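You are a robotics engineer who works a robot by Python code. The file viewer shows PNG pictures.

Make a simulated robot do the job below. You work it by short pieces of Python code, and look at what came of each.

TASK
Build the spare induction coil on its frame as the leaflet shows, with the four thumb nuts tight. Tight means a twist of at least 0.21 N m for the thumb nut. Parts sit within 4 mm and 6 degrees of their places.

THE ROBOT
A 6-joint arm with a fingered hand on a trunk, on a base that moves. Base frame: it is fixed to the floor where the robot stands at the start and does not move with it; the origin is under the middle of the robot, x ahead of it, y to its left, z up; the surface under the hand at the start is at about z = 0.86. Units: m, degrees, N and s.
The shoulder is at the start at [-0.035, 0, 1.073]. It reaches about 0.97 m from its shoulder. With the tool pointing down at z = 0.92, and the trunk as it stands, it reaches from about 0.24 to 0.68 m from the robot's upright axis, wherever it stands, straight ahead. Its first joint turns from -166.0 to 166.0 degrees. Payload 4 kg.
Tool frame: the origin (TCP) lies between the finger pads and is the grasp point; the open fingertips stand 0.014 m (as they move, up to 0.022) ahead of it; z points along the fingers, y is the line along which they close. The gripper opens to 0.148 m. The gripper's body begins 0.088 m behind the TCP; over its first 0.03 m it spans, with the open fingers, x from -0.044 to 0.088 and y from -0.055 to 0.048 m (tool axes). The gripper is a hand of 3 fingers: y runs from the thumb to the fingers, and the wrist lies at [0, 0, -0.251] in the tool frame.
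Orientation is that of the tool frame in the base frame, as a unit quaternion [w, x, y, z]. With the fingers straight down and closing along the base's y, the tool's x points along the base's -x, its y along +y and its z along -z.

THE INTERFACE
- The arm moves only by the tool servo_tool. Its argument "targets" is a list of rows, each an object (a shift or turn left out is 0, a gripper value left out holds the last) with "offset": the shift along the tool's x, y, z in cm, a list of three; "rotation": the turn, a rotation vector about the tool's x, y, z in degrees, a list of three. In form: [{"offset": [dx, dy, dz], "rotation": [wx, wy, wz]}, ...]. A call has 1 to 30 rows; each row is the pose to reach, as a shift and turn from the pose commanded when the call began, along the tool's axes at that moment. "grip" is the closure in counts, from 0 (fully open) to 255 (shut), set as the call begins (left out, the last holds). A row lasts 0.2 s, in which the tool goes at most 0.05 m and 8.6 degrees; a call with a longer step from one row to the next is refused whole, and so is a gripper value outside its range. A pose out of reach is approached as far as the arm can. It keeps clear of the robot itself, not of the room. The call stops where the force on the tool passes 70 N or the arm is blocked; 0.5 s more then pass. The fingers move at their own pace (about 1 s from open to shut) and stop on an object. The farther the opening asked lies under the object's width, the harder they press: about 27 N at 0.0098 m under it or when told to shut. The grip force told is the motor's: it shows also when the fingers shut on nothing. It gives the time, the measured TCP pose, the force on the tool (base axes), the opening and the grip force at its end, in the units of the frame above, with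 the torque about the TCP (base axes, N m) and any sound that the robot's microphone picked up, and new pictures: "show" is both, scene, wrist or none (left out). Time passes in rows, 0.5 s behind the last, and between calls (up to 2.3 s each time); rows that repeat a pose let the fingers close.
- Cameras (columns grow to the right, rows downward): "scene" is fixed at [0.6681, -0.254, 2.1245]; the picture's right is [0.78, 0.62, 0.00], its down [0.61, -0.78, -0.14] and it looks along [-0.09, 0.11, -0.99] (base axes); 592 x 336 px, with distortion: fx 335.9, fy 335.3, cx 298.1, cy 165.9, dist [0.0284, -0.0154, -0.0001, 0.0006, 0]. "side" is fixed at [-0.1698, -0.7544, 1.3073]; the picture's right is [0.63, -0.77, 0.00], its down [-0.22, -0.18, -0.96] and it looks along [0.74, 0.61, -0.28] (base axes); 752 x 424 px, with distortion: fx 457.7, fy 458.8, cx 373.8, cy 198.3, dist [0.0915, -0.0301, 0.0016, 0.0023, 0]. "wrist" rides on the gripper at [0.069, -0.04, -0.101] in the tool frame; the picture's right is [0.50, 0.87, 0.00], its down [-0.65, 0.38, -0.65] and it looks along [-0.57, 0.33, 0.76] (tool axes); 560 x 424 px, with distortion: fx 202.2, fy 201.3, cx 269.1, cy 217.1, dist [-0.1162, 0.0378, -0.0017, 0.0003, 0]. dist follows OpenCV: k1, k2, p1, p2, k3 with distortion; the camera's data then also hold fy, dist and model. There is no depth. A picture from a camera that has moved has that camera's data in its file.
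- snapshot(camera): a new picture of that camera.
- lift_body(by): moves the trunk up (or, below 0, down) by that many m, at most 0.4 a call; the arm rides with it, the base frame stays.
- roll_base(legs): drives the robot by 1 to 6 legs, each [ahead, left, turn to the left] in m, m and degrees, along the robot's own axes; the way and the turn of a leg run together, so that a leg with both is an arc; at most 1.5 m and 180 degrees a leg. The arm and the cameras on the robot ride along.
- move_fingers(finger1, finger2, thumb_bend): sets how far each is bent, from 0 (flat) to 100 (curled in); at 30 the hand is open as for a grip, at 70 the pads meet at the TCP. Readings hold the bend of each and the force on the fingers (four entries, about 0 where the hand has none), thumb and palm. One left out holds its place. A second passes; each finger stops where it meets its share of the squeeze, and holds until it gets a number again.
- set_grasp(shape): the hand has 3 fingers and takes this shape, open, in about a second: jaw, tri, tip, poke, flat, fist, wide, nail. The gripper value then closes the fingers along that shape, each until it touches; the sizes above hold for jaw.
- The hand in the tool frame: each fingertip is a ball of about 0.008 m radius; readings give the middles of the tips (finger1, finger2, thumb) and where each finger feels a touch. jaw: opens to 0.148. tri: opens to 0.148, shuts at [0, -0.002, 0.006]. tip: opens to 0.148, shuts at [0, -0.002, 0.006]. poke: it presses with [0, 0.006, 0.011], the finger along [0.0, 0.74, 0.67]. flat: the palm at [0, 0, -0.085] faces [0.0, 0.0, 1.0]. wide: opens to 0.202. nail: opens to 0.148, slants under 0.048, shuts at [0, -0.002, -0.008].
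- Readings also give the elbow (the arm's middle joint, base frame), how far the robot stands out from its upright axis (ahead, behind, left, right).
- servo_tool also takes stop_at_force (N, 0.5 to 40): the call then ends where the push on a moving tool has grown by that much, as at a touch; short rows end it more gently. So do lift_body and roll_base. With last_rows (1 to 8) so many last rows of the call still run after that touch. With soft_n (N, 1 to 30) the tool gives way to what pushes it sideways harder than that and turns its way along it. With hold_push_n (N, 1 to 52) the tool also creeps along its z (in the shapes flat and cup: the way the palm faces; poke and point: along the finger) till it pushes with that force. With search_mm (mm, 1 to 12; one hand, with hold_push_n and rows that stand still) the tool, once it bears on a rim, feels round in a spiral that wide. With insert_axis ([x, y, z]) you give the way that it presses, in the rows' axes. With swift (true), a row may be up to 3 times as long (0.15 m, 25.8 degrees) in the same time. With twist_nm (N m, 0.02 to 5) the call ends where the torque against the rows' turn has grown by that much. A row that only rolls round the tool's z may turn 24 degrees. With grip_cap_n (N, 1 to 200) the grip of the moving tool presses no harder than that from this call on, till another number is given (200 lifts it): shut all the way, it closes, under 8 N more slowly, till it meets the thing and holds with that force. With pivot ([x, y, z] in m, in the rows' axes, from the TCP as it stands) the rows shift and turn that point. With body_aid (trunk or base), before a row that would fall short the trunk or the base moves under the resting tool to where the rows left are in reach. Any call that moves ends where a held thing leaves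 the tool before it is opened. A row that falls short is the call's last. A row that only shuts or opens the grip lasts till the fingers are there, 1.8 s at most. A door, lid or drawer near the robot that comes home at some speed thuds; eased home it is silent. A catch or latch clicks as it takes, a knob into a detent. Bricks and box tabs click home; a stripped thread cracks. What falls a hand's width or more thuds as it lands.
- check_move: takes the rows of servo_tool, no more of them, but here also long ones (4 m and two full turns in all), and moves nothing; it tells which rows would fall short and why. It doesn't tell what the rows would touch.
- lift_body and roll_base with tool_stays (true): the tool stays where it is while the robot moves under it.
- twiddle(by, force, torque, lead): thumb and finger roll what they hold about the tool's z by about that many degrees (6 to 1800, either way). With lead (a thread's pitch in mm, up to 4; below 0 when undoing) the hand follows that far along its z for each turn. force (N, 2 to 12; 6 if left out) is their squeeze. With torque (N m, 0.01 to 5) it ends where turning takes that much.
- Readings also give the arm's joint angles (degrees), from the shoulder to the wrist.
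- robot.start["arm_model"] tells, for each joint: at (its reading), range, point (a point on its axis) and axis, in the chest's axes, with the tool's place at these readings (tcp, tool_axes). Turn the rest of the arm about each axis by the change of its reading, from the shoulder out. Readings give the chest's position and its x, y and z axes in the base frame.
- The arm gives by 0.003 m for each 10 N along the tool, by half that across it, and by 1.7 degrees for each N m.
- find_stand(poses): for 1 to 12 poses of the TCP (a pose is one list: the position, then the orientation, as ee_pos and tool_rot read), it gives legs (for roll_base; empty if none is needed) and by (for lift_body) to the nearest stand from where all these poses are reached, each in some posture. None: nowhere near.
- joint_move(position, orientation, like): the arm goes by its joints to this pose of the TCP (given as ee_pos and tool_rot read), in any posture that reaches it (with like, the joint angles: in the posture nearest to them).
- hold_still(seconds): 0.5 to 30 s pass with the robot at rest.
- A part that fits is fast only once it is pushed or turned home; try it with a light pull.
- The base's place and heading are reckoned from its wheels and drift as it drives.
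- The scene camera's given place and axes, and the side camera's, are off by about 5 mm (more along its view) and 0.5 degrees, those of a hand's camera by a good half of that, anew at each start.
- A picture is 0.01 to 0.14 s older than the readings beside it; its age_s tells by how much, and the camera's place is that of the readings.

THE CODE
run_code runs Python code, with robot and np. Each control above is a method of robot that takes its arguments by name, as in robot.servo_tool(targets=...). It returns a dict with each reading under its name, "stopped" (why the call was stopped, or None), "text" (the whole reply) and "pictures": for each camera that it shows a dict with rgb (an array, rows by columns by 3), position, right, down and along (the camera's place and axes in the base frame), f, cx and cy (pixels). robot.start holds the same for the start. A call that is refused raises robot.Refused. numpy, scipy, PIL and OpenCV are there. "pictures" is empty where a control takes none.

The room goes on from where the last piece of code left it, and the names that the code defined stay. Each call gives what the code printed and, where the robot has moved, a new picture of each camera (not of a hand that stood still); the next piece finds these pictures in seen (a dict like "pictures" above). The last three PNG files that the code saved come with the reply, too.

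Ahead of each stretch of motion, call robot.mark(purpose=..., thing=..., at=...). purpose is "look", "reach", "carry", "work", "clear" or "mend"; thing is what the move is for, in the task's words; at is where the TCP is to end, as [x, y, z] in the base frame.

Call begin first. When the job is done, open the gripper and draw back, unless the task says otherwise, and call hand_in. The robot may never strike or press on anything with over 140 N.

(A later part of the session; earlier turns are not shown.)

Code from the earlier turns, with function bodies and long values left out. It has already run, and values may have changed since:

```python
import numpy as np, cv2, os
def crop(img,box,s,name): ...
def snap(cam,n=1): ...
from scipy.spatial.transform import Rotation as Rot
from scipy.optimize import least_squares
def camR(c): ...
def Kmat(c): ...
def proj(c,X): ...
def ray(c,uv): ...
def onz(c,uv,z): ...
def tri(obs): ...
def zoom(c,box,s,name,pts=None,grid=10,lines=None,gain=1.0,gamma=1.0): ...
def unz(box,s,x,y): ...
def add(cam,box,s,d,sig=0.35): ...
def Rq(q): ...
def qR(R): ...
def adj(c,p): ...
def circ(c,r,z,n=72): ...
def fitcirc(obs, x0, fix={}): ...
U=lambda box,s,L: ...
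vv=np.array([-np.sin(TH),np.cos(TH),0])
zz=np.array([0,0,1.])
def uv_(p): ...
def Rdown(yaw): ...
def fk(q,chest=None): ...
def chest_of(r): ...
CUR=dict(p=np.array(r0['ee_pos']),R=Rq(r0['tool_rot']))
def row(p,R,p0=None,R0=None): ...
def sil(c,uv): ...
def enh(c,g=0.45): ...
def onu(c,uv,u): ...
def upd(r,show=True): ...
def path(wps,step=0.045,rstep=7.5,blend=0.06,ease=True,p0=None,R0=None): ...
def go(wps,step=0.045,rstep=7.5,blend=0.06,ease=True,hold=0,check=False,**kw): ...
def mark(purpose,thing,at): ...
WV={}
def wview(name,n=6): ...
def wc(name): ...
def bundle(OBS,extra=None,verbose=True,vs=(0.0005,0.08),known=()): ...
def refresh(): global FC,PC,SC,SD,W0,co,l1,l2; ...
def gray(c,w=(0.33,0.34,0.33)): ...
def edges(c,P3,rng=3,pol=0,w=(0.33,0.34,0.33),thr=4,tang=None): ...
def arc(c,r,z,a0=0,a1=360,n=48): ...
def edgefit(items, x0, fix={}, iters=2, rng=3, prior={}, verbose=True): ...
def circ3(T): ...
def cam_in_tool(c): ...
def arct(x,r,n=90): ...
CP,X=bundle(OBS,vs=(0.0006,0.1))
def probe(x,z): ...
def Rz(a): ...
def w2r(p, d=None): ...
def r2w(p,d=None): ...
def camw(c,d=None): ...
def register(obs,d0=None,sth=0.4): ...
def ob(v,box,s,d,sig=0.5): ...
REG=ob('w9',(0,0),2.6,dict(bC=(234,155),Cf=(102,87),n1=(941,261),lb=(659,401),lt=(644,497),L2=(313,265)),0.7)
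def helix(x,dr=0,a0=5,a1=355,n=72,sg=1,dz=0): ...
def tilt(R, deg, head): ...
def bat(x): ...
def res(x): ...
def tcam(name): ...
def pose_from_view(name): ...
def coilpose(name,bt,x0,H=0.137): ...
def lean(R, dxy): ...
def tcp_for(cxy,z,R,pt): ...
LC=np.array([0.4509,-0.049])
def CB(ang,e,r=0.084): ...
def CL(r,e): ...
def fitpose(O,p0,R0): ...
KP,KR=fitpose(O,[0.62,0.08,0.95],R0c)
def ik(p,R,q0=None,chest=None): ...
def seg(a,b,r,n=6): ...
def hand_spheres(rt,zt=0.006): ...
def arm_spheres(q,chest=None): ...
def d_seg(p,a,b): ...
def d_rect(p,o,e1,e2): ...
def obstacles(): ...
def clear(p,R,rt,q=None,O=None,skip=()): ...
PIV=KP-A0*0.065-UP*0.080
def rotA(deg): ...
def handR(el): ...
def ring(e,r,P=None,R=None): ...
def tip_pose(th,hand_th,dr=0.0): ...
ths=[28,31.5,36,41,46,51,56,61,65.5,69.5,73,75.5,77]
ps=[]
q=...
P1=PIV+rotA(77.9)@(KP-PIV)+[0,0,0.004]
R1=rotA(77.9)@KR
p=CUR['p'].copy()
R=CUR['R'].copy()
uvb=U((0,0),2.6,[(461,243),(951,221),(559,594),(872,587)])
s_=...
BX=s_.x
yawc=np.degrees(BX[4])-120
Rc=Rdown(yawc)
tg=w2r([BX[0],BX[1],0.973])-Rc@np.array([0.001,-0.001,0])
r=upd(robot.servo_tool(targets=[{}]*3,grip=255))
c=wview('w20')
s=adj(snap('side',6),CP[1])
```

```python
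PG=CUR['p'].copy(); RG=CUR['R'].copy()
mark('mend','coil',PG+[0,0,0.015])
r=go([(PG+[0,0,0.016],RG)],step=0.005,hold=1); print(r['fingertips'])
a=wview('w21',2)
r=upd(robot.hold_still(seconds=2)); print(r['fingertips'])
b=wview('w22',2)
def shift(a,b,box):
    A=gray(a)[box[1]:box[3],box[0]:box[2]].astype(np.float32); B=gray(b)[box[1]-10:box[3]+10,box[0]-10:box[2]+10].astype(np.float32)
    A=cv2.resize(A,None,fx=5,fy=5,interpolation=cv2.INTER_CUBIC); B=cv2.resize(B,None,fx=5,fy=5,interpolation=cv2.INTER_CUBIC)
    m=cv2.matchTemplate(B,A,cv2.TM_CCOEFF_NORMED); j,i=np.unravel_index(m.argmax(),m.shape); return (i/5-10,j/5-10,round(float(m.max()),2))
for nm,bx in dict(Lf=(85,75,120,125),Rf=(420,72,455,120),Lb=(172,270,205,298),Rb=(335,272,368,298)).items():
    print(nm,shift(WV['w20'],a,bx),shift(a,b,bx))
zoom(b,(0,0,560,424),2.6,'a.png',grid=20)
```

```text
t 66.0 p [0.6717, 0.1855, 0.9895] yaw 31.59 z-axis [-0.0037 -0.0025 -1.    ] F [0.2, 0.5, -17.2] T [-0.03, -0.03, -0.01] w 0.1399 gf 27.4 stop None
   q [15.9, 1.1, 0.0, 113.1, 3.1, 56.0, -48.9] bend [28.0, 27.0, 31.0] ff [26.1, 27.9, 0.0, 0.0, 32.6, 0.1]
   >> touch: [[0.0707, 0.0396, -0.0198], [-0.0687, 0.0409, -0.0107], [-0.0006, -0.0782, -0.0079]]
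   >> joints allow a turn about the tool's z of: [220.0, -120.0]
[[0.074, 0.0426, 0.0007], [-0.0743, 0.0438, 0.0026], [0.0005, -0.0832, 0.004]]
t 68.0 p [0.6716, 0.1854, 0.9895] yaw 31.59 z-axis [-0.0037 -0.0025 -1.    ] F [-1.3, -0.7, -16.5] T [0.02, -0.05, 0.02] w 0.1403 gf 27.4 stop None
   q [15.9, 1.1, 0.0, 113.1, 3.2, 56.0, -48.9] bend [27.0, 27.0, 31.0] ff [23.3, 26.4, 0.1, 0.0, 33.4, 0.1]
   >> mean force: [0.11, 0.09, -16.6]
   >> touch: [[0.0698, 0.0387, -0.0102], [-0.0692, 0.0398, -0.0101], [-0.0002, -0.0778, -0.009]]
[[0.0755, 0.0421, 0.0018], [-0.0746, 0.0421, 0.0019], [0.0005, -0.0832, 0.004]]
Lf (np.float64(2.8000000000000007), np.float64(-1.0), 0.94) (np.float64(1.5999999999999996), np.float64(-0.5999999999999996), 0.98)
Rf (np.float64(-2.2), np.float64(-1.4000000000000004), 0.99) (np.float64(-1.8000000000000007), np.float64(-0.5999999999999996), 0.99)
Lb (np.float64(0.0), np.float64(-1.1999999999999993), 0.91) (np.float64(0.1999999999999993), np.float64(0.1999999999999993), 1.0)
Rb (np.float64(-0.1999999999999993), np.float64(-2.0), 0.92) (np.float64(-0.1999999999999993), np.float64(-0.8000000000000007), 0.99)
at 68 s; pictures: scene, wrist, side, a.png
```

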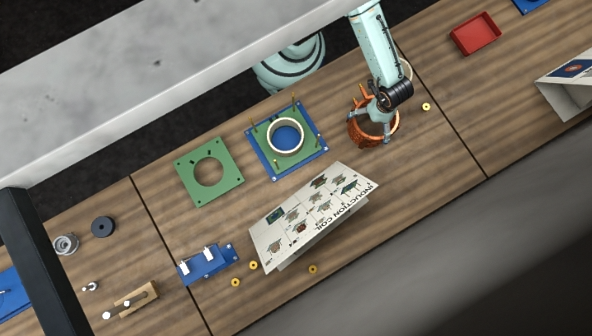

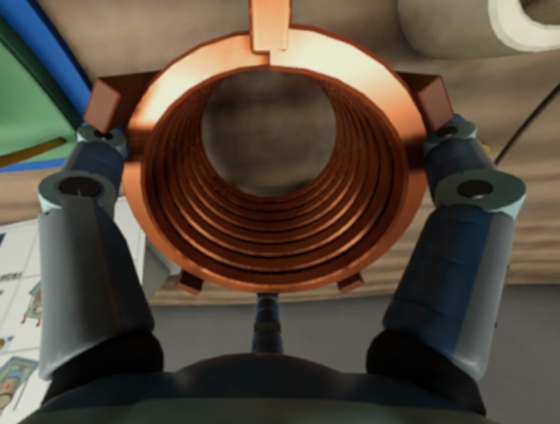

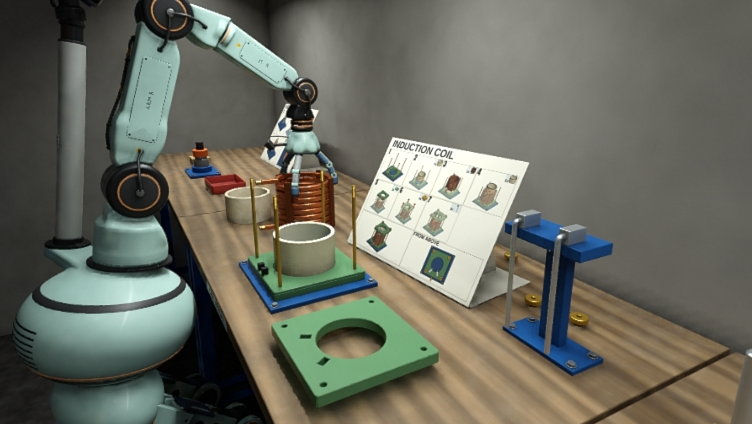

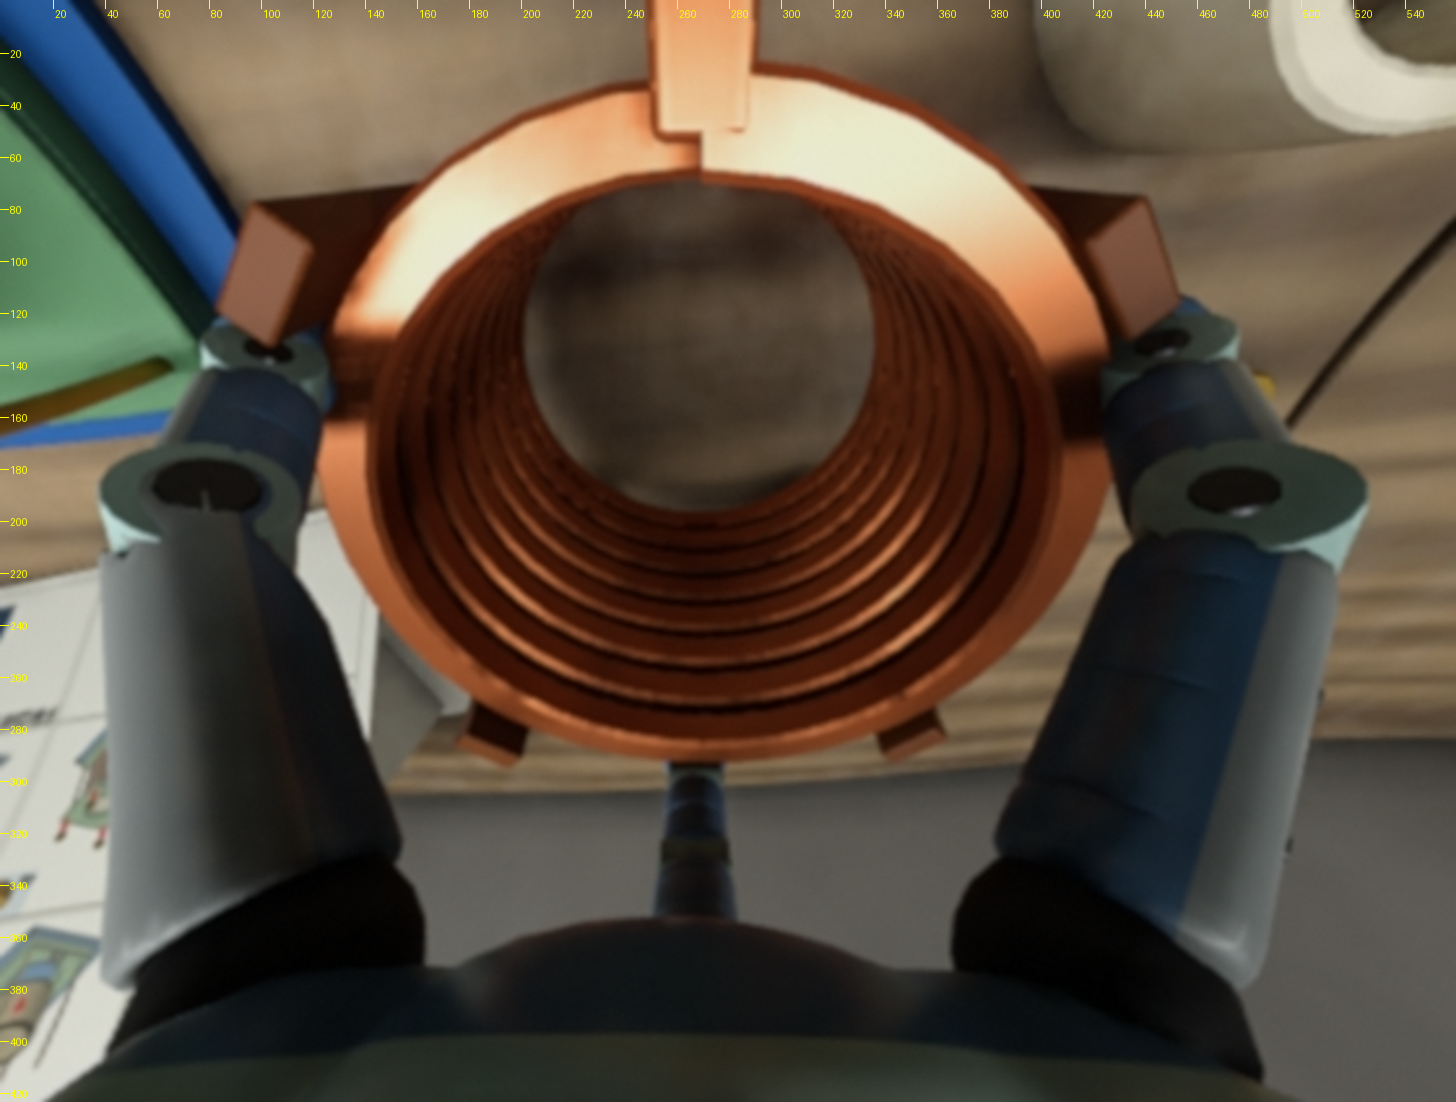

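```python
BXS=dict(Lf=(85,75,120,125),Rf=(420,72,455,120),Lb=(172,270,205,298),Rb=(335,272,368,298))
a=wview('w23',2)
r=upd(robot.hold_still(seconds=2)); print(r['fingertips'])
b=wview('w24',2)
for nm,bx in BXS.items(): print(nm,np.round(shift(WV['w22'],a,bx),1),np.round(shift(a,b,bx),1))
```

```text
t 70.0 p [0.6716, 0.1854, 0.9895] yaw 31.59 z-axis [-0.0037 -0.0025 -1.    ] F [0.1, -0.7, -16.7] T [-0.01, -0.01, -0.04] w 0.1402 gf 27.2 stop None
   q [15.9, 1.1, 0.0, 113.1, 3.1, 56.0, -48.9] bend [27.0, 27.0, 31.0] ff [23.1, 25.5, 0.1, 0.1, 33.6, 0.0]
   >> mean force: [0.06, 0.14, -16.48]
   >> touch: [[0.0701, 0.0409, -0.0126], [-0.0689, 0.0404, -0.0094], [0.0004, -0.0761, -0.0094]]
[[0.0751, 0.0431, 0.0009], [-0.0746, 0.0421, 0.0019], [0.0005, -0.0832, 0.004]]
Lf [0. 0. 1.] [1.6 1.2 1. ]
Rf [0. 0. 1.] [ 1.2 -0.6  1. ]
Lb [0. 0. 1.] [ 1.4 -0.4  1. ]
Rb [0. 0. 1.] [ 1.  -0.6  1. ]
at 70 s; pictures: scene, wrist, side
```

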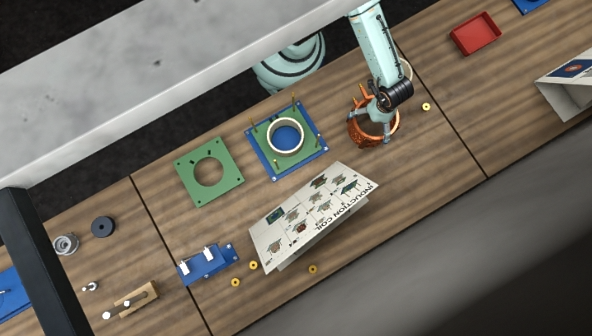

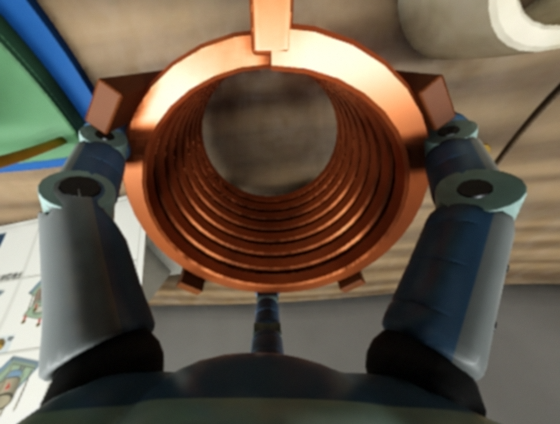

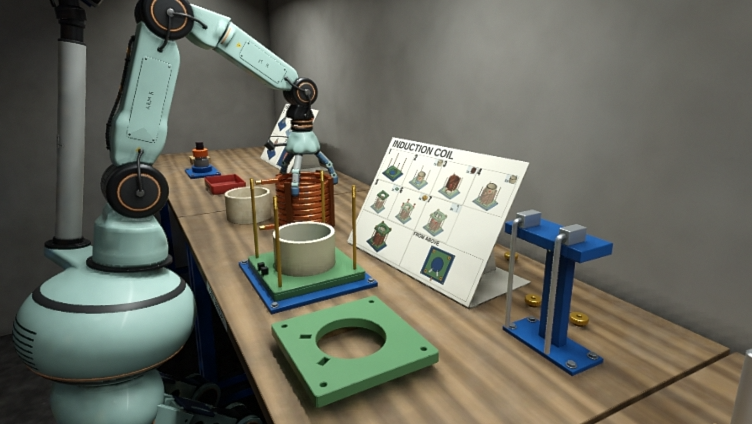

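```python
def coil_inhand(name,uvb,x0,H=0.129,rb=0.0685,hel=0.0):
    c=tcam(name)
    def T(x): return Rot.from_rotvec([x[3],x[4],0]).as_matrix()@Rz(x[5])
    def bats(x):
        a=np.radians([-45,45,-135,135]); return np.c_[0.0839*np.cos(a),0.0839*np.sin(a),np.zeros(4)]@T(x).T+x[:3]
    def bot(x,n=60):
        a=np.radians(np.linspace(70,290,n)); return np.c_[x[6]*np.cos(a),x[6]*np.sin(a),H+0.0162*(a/(2*np.pi)-0.5)]@T(x).T+x[:3]
    x=np.array(x0,float)
    x[:6]=least_squares(lambda y:np.r_[(proj(c,bats(y))-uvb).ravel(),(y[3:5]-x0[3:5])/0.005],x[:6],x_scale=0.001).x
    for it in range(3):
        E=edges(c,bot(x),4 if it==0 else 2,0,(-0.8,1,0.5),thr=1.2)
        def res(x):
            p=proj(c,bot(x)); return np.r_[(proj(c,bats(x))-uvb).ravel()/0.7,np.array([(p[i]-q)@n for i,q,n,v in E])/1.0]
        s=least_squares(res,x,x_scale=0.001,loss='soft_l1'); x=s.x
    print(name,x[:3],np.degrees(x[3:6]),round(x[6],4),len(E),np.round(s.fun[:8]*0.7,1),round(np.std(s.fun[8:]),2))
    return x,T(x),zoom(c,(70,20,470,310),3.3,None,grid=20,pts=proj(c,bats(x)),lines=[proj(c,bot(x))])
uv20=U((0,0),2.6,[(255,280),(1147,275),(489,745),(912,745)])
def track(name,ref='w20',uv=uv20): return uv+np.array([shift(WV[ref],WV[name],bx)[:2] for bx in BXS.values()])
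x0=np.array([0,0,-0.024,0,0,np.radians(-30),0.068])
xa,Ta,im=coil_inhand('w20',uv20,x0); xb,Tb,im=coil_inhand('w24',track('w24'),xa)
p20,R20=pose_from_view('w20'); print('axis on table',R20@Ta[:,2])
corr=Ta.T@R20.T@(-zz)      # true axis in the fitted coil frame (removes the model's bias)
def coil_state(xb,Tb,p,R):
    ax=R@Tb@corr; top=p+R@xb[:3]; return top,ax,np.degrees(np.arctan2(*(R@Tb[:,0])[[1,0]]))
top,ax,ld=coil_state(xb,Tb,CUR['p'],CUR['R']); print(top,ax,ld)
Rf=Rz(np.radians(158.5-ld))@lean(CUR['R'],-ax[:2])
t=tcp_for(LC,1.092,Rf,xb[:3]); p=CUR['p'].copy()
wp=[([p[0]-0.01,p[1]-0.01,1.215],CUR['R']),([t[0],t[1],1.215],Rf),(t,Rf)]
ps=go(wp,check=True,step=0.03,blend=0.025)
mark('carry','coil',[t[0],t[1],1.002])
r=go(wp,step=0.03,blend=0.025,hold=1); print(r['fingertips'],t)
c=wview('w25',3); s=adj(snap('side',3),CP[1]); c=camw(wc('w25'))
zoom(c,(0,0,560,424),2.6,'a.png',grid=20,lines=[proj(c,circ(LC,rr,0.9623)) for rr in (0.058,0.066)],pts=proj(c,[X[k] for k in ['Af','Bf','Cf','Df','At','Bt','Ct','Dt','bA','bB']]))
zoom(s,(230,120,390,300),7,'b.png',lines=[proj(s,circ(LC,0.080,z)) for z in (0.981,1.11)])
```

```text
w20 [ 0.0027  0.0003 -0.025 ] [ -0.121   -0.0249 -30.2513] 0.0682 60 [ 0.2 -0.3 -0.7  0.1 -0.   1.6  1.   1.6] 0.25
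w24 [ 0.0034  0.0014 -0.0228] [  0.6292  -0.926  -30.2563] 0.0685 60 [ 0.  -0.7 -1.1  0.3  0.6  2.4  0.9  1.9] 0.22
axis on table [-0.0014  0.0022 -1.    ]
[0.6711 0.1891 1.0123] [-0.0032 -0.0242 -0.9997] 151.85259533885517
23 every row is in reach
fingertips at the last pose, as now bent (base frame): [[0.441, 0.036, 1.092], [0.534, -0.082, 1.088], [0.389, -0.101, 1.086]]
t 75.2 p [0.4535, -0.0505, 1.0895] yaw 38.55 z-axis [-0.0003  0.0224 -0.9998] F [0.2, -0.4, -16.8] T [-0.07, 0.01, -0.02] w 0.1398 gf 27.6 stop None
   q [69.5, -2.0, 0.0, 106.7, 10.7, 73.2, -111.0] bend [26.0, 28.0, 31.0] ff [30.0, 28.2, 0.0, 0.0, 28.4, 0.0]
   >> touch: [[0.0706, 0.0403, -0.0128], [-0.0705, 0.0398, -0.0096], [-0.0006, -0.0763, -0.0059]]
   >> joints allow a turn about the tool's z of: [280.0, -60.0]
[[0.0751, 0.0431, 0.0009], [-0.074, 0.041, 0.0022], [0.0002, -0.0821, 0.0053]] [ 0.454  -0.0496  1.092 ]
at 75 s; pictures: scene, wrist, side, a.png, b.png
```

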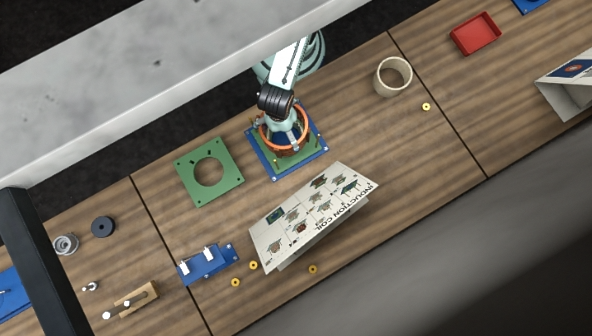

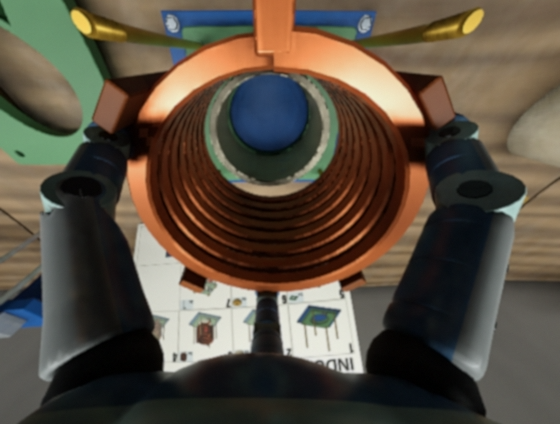

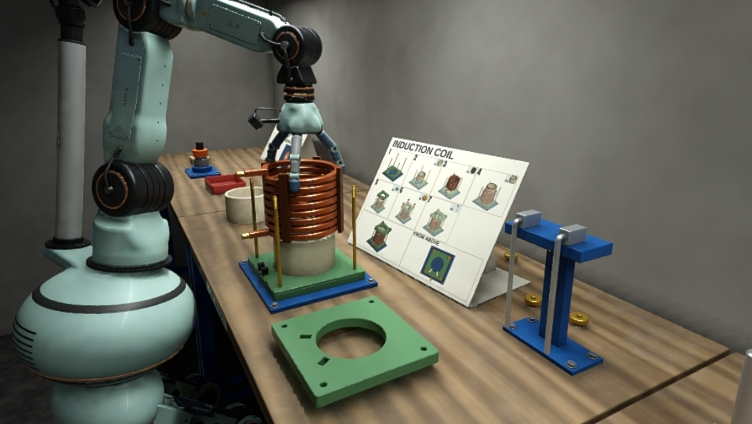

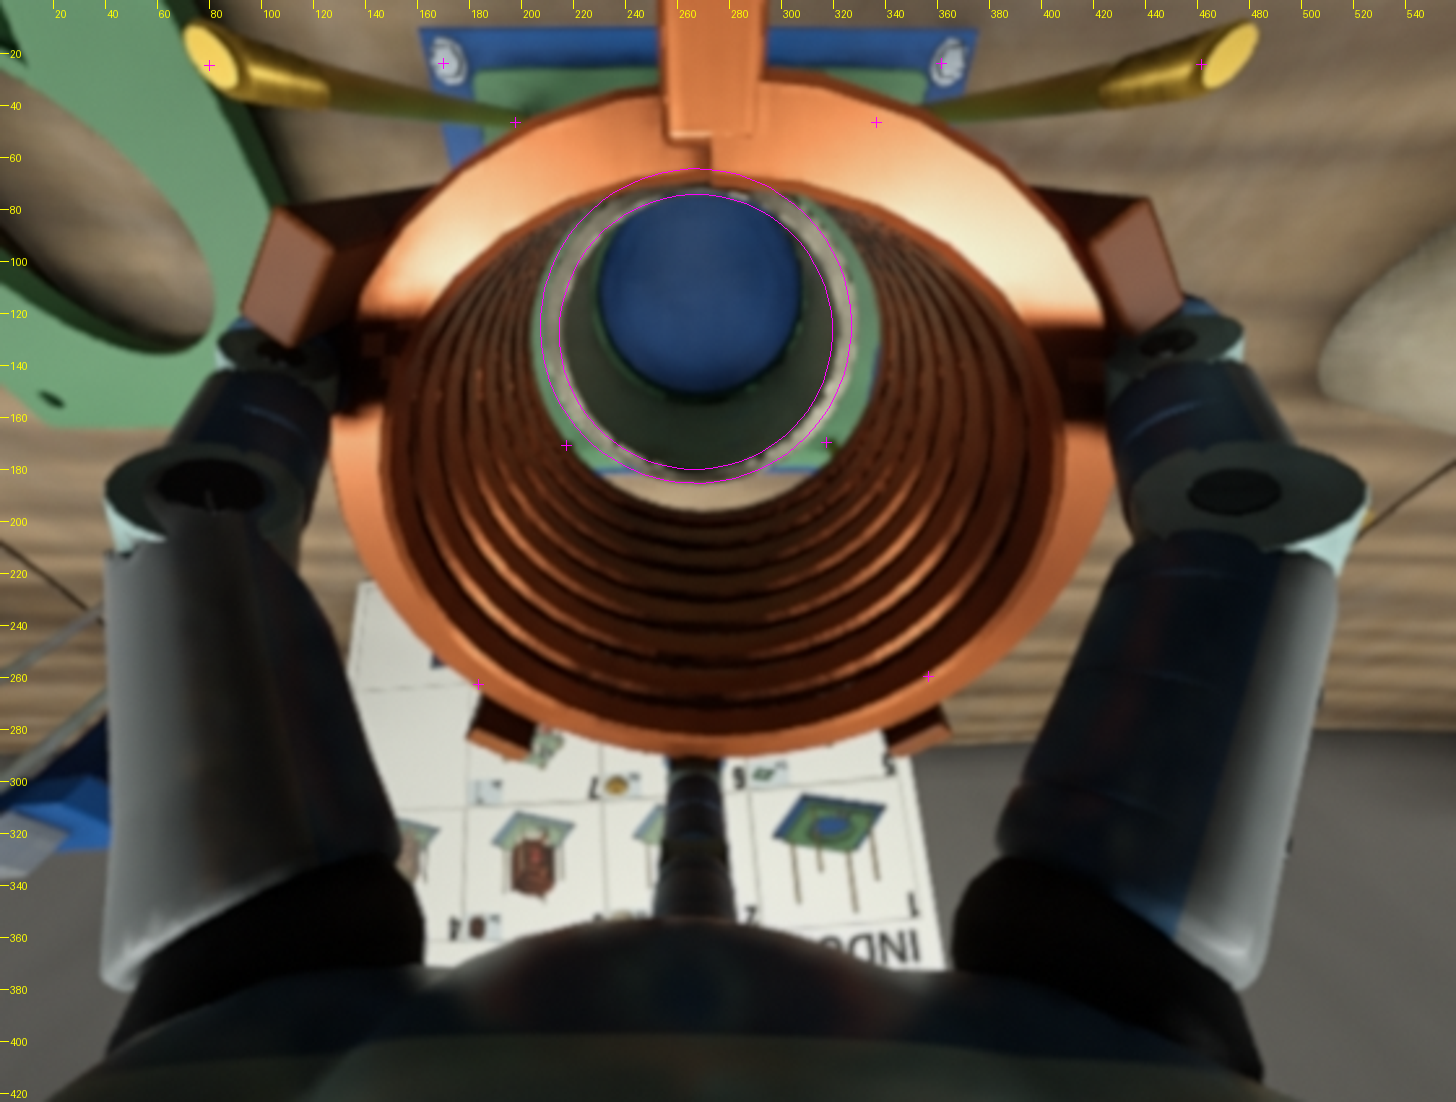

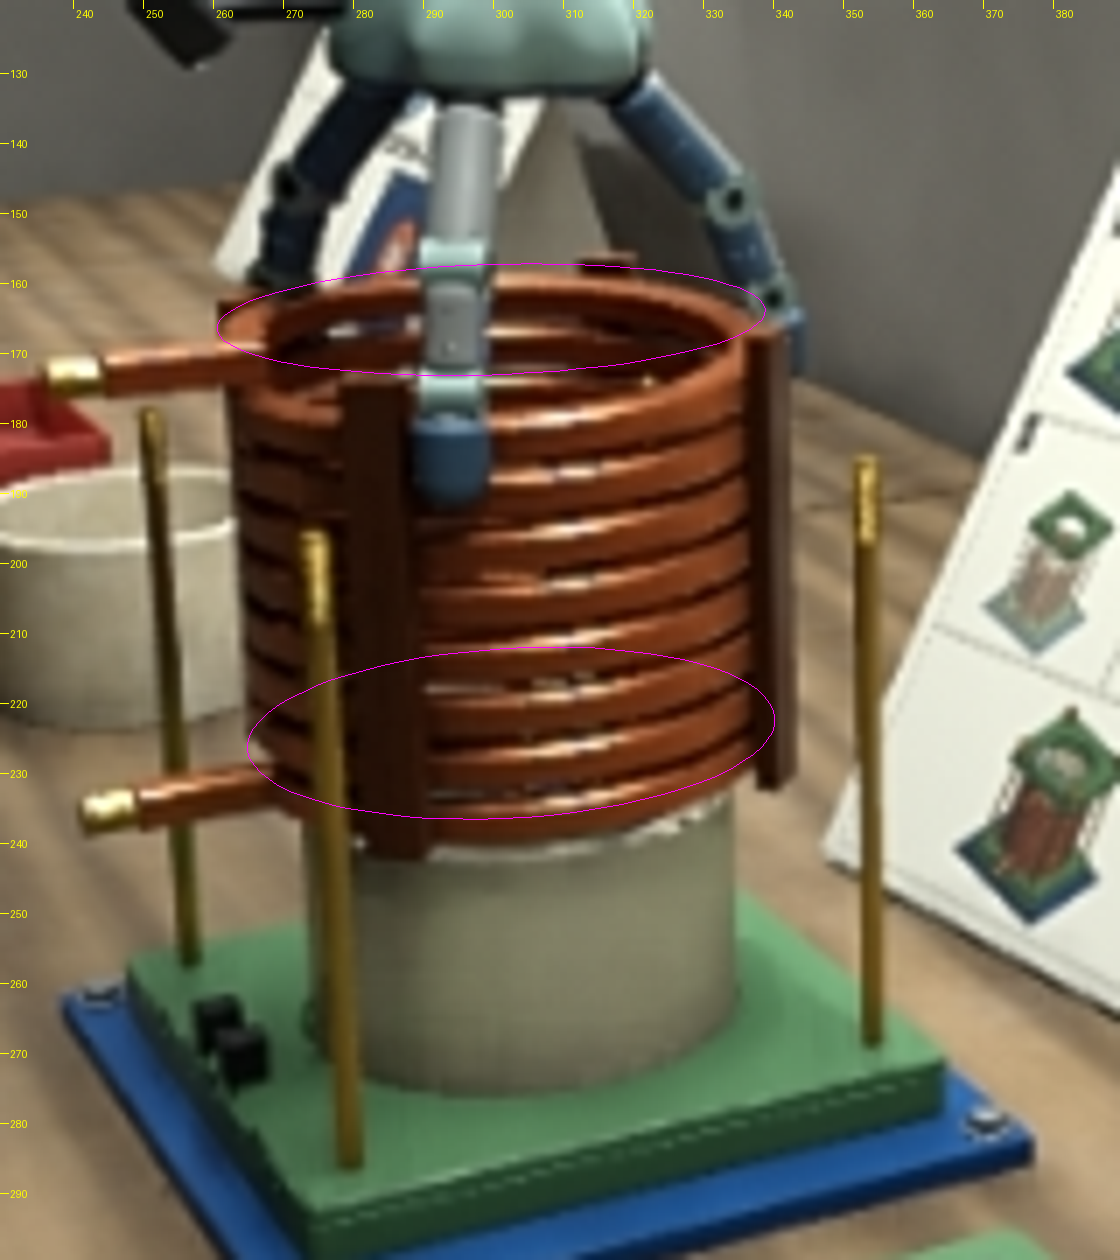

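```python
REG+=ob('w25',(0,0),2.6,dict(At=(211,57),Bt=(1230,56),bA=(447,61),bB=(947,61)),0.7)+ob('w14',(180,0),8,{},0.7)+ob('w19',(0,0),2.6,dict(bC=(369,367),n1=(1164,355)),0.7)
def register6(v,obs):   # single-view correction (camera pose noise included)
    def res(x): return np.r_[np.concatenate([(proj(adj(camw(wc(v)),x),P)[0]-uv)/s for _,P,uv,s in obs]),x[:3]/0.002,x[3:]/np.radians(0.15)]
    s=least_squares(res,np.zeros(6),x_scale=0.001); print('view corr',s.x[:3]*1000,np.degrees(s.x[3:]),np.round(s.fun[:-6],1)); return adj(camw(wc(v)),s.x)
DR=register(REG)
uv25=U((0,0),2.6,[(288,277),(1137,271),(499,740),(918,737)])
xb,Tb,im=coil_inhand('w25',uv25,xb); im.save('a.png')
p25,R25=pose_from_view('w25'); top,ax,ld=coil_state(xb,Tb,p25,R25); botc=top+ax*0.136
print('top',top,'axis',ax,'lead',ld,'bottom',botc)
c=wc('w25')
Lr=w2r([LC[0],LC[1],0.9623])
xl=edgefit([(c,lambda x:arc(x,x[2],x[3],-130,90,n=70),0,(1,0,0)),(c,lambda x:arc(x,x[2]-0.008,x[3],-130,90,n=70),0,(1,0,0))],[Lr[0],Lr[1]+0.001,0.066,0.9623],fix={2:0.066},rng=2.5,iters=3)
zoom(c,(190,50,350,210),7,'b.png',lines=[proj(c,circ(xl,rr,xl[3])) for rr in (0.066,0.058)])
print('liner',xl,Lr,'offset u,v',uv_(botc-[xl[0],xl[1],0]),'tilt',uv_(ax))
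s25=s
Pc=r2w(top+ax*0.068); 
O=[]
def drawcoil(cam,top,ax,ld):
    x=np.array([np.cos(np.radians(ld)),np.sin(np.radians(ld)),0]); z=-ax; x=x-z*(x@z); x/=np.linalg.norm(x); Rk=np.c_[x,np.cross(z,x),z]; P=r2w(top+ax*0.068)
    L=[]
    for a in (45,135,-45,-135):
        for da in (-5.2,5.2): L.append(proj(cam,[P+Rk@CB(a+da,1,0.0885),P+Rk@CB(a+da,-1,0.0885)]))
    for e in (1,-1): L.append(proj(cam,[P+Rk@CL(0.07,e),P+Rk@CL(0.131,e)]))
    return L
zoom(s25,(230,145,360,255),9,'c.png',lines=drawcoil(s25,top,ax,ld))
```

```text
drift mm [2.3426 4.3419] deg -0.11174460406742527 sd [0.3677 0.4294] 0.05970651837708197 res [-0.2 -1.4  0.6 -1.1  0.9  0.4  1.2 -0.1  1.1 -0.2  0.1  0.1  1.5 -0.9 -8.5  0.3 -0.5 -0.7 -1.2  0.   0.1 -2.4 -0.2  0.3 -0.3]
w25 [ 0.0035  0.0024 -0.0215] [  0.1191  -0.9295 -30.2872] 0.0684 60 [ 0.2 -0.2 -0.4  0.   0.   1.4  0.2  0.6] 0.2
top [ 0.453  -0.0458  1.1118] axis [ 0.0097  0.0087 -0.9999] lead 158.8292952672837 bottom [ 0.4544 -0.0446  0.9758]
edges [68, 69] median 0.3 x [ 0.453  -0.0442  0.066   0.9643]
liner [ 0.453  -0.0442  0.066   0.9643] [ 0.4526 -0.045   0.9623] offset u,v [0.0014 0.0001] tilt [0.0059 0.0116]
at 75 s; pictures: a.png, b.png, c.png
```

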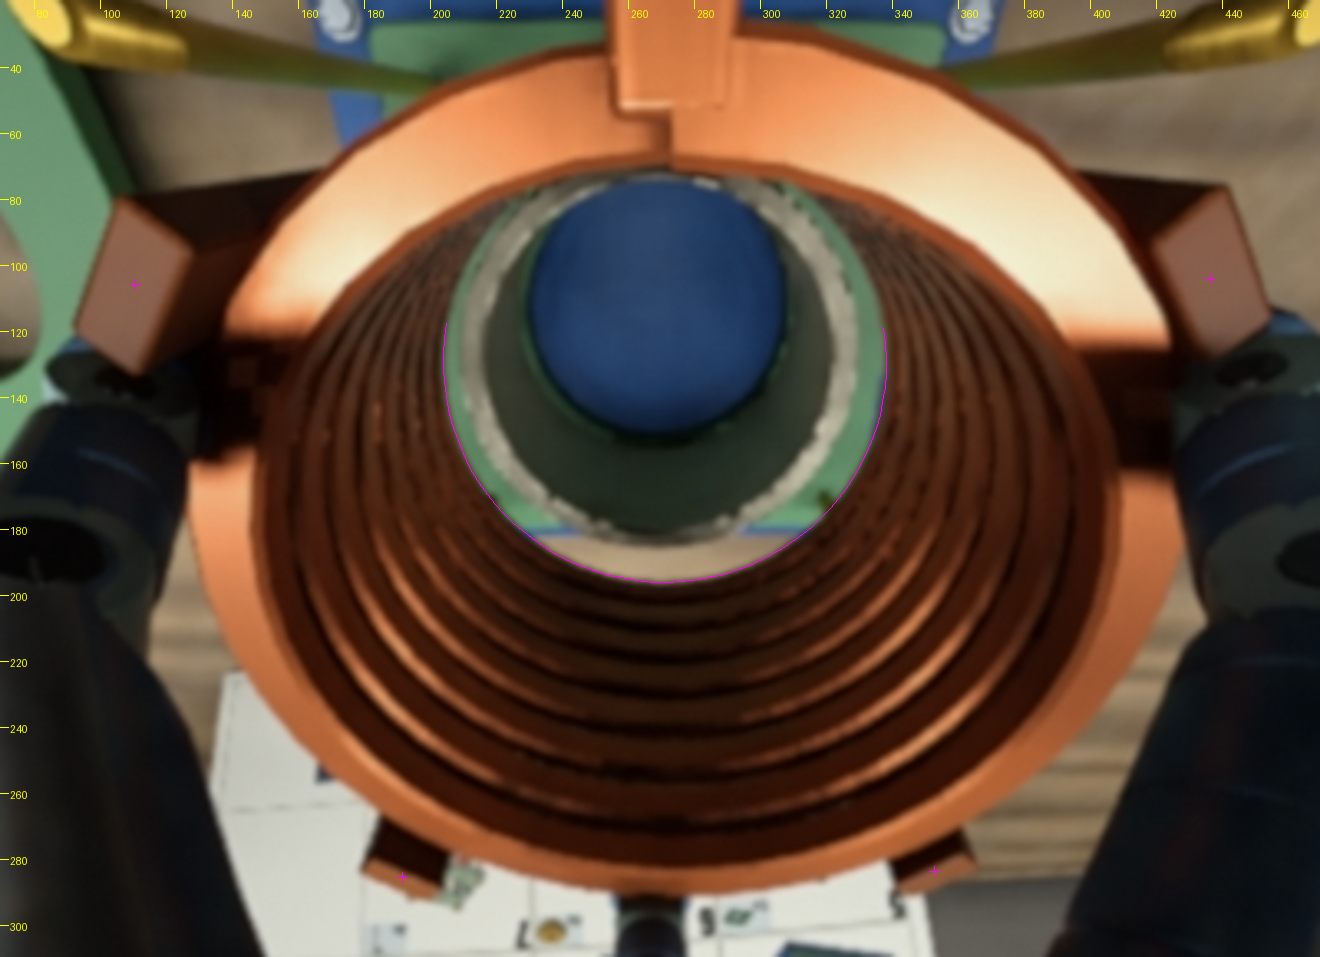

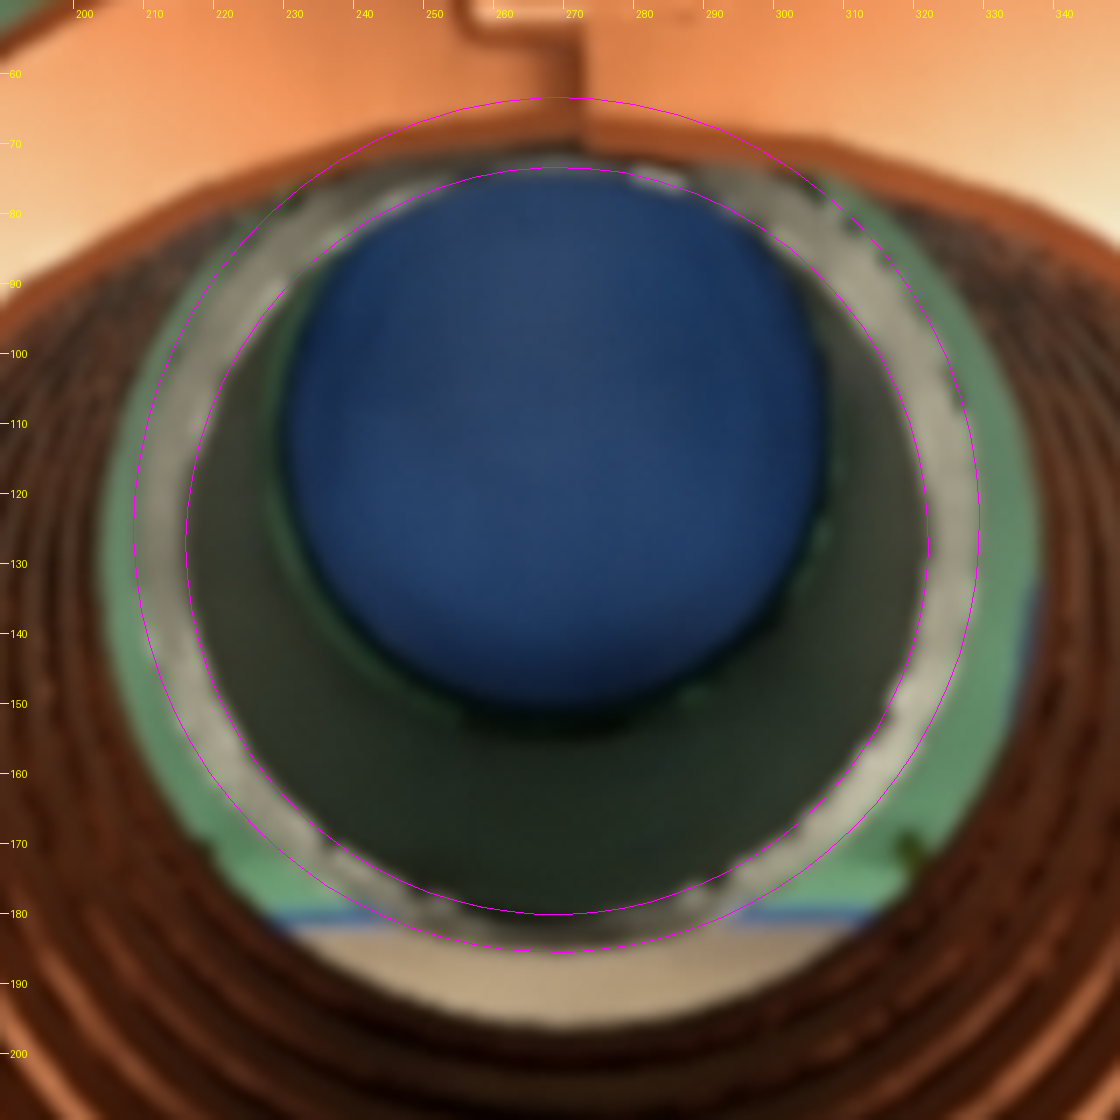

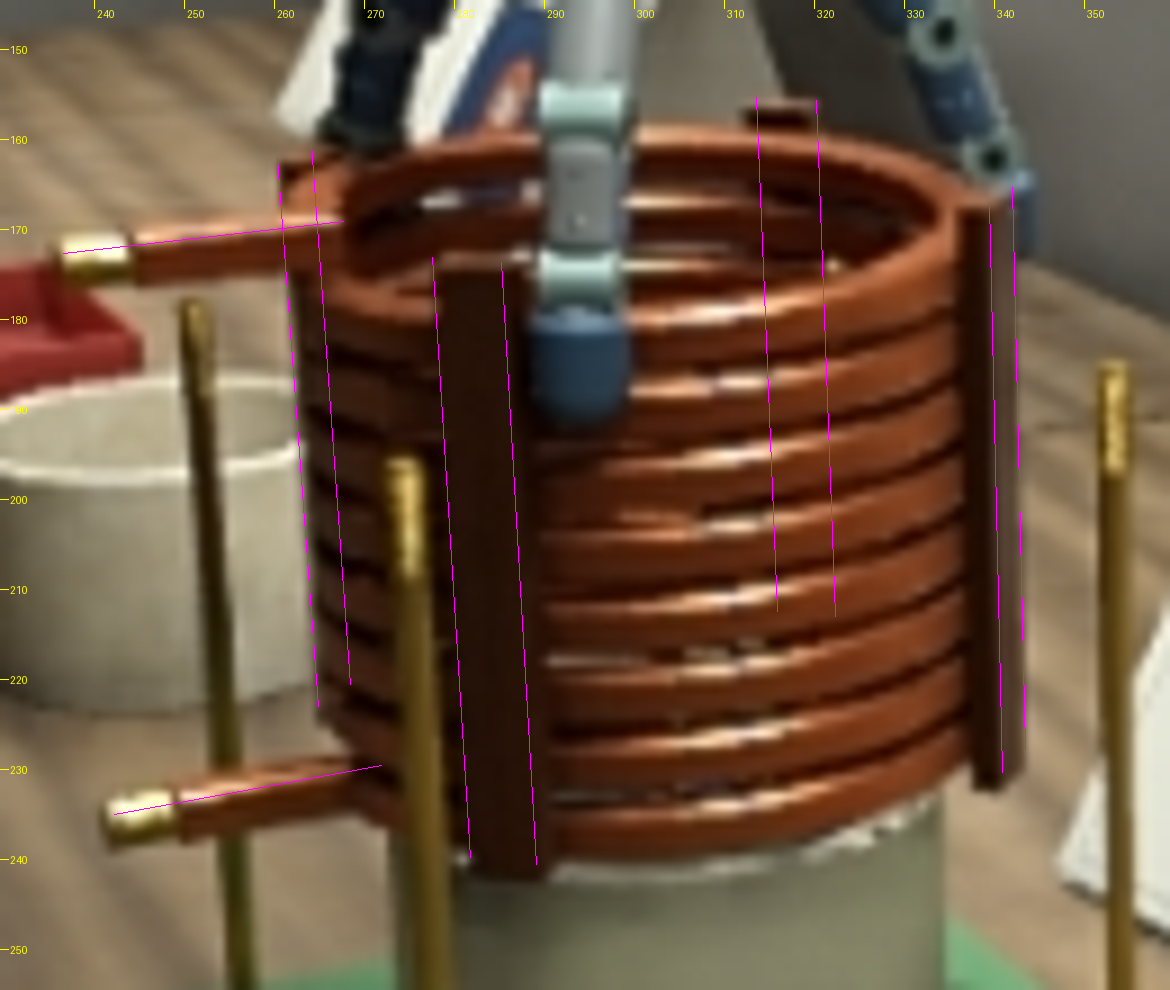

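```python
Rn=Rz(np.radians(-0.3))@lean(CUR['R'],-ax[:2]*0.9)
want=np.array([xl[0],xl[1],0])+0.0005*vv
shift_xy=(want-top)*[1,1,0]
p=CUR['p']+shift_xy+(CUR['R']-Rn)@xb[:3]
print(shift_xy)
mark('carry','coil',[p[0],p[1],1.004])
r=go([([p[0],p[1],1.085],Rn),([p[0],p[1],0.998],Rn)],step=0.005,ease=False,blend=0.001,stop_at_force=9); print(r['fingertips'])
c=wview('w26',3); s=adj(snap('side',3),CP[1]); c=camw(wc('w26'))
zoom(c,(0,0,560,424),2.6,'a.png',grid=20)
zoom(s,(230,160,370,300),8,'b.png')
```

```text
[ 0.0001  0.002  -0.    ]
t 79.7 p [0.4545, -0.0479, 1.0076] yaw 38.15 z-axis [-0.01    0.0115 -0.9999] F [-0.8, -0.2, -13.8] T [-0.12, -0.08, 0.03] w 0.1397 gf 27.1 stop stopped in row 19: the force on the tool changed by as much as was asked; the commanded pose now lies on the row's line, as far along as the tool got
   q [66.7, 1.5, 0.0, 116.2, 10.8, 59.5, -110.2] bend [27.0, 28.0, 31.0] ff [30.5, 28.3, 0.1, 0.0, 28.4, 0.1]
   >> touch: [[0.0712, 0.0404, -0.0132], [-0.0697, 0.0395, -0.0107], [-0.0003, -0.0754, -0.0062]]
   >> joints allow a turn about the tool's z of: [280.0, -60.0]
   >> stopped in row 19: the force on the tool changed by as much as was asked; the commanded pose now lies on the row's line, as far along as the tool got
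[[0.0751, 0.0431, 0.0009], [-0.074, 0.041, 0.0022], [0.0002, -0.0821, 0.0053]]
at 80 s; pictures: scene, wrist, side, a.png, b.png
```

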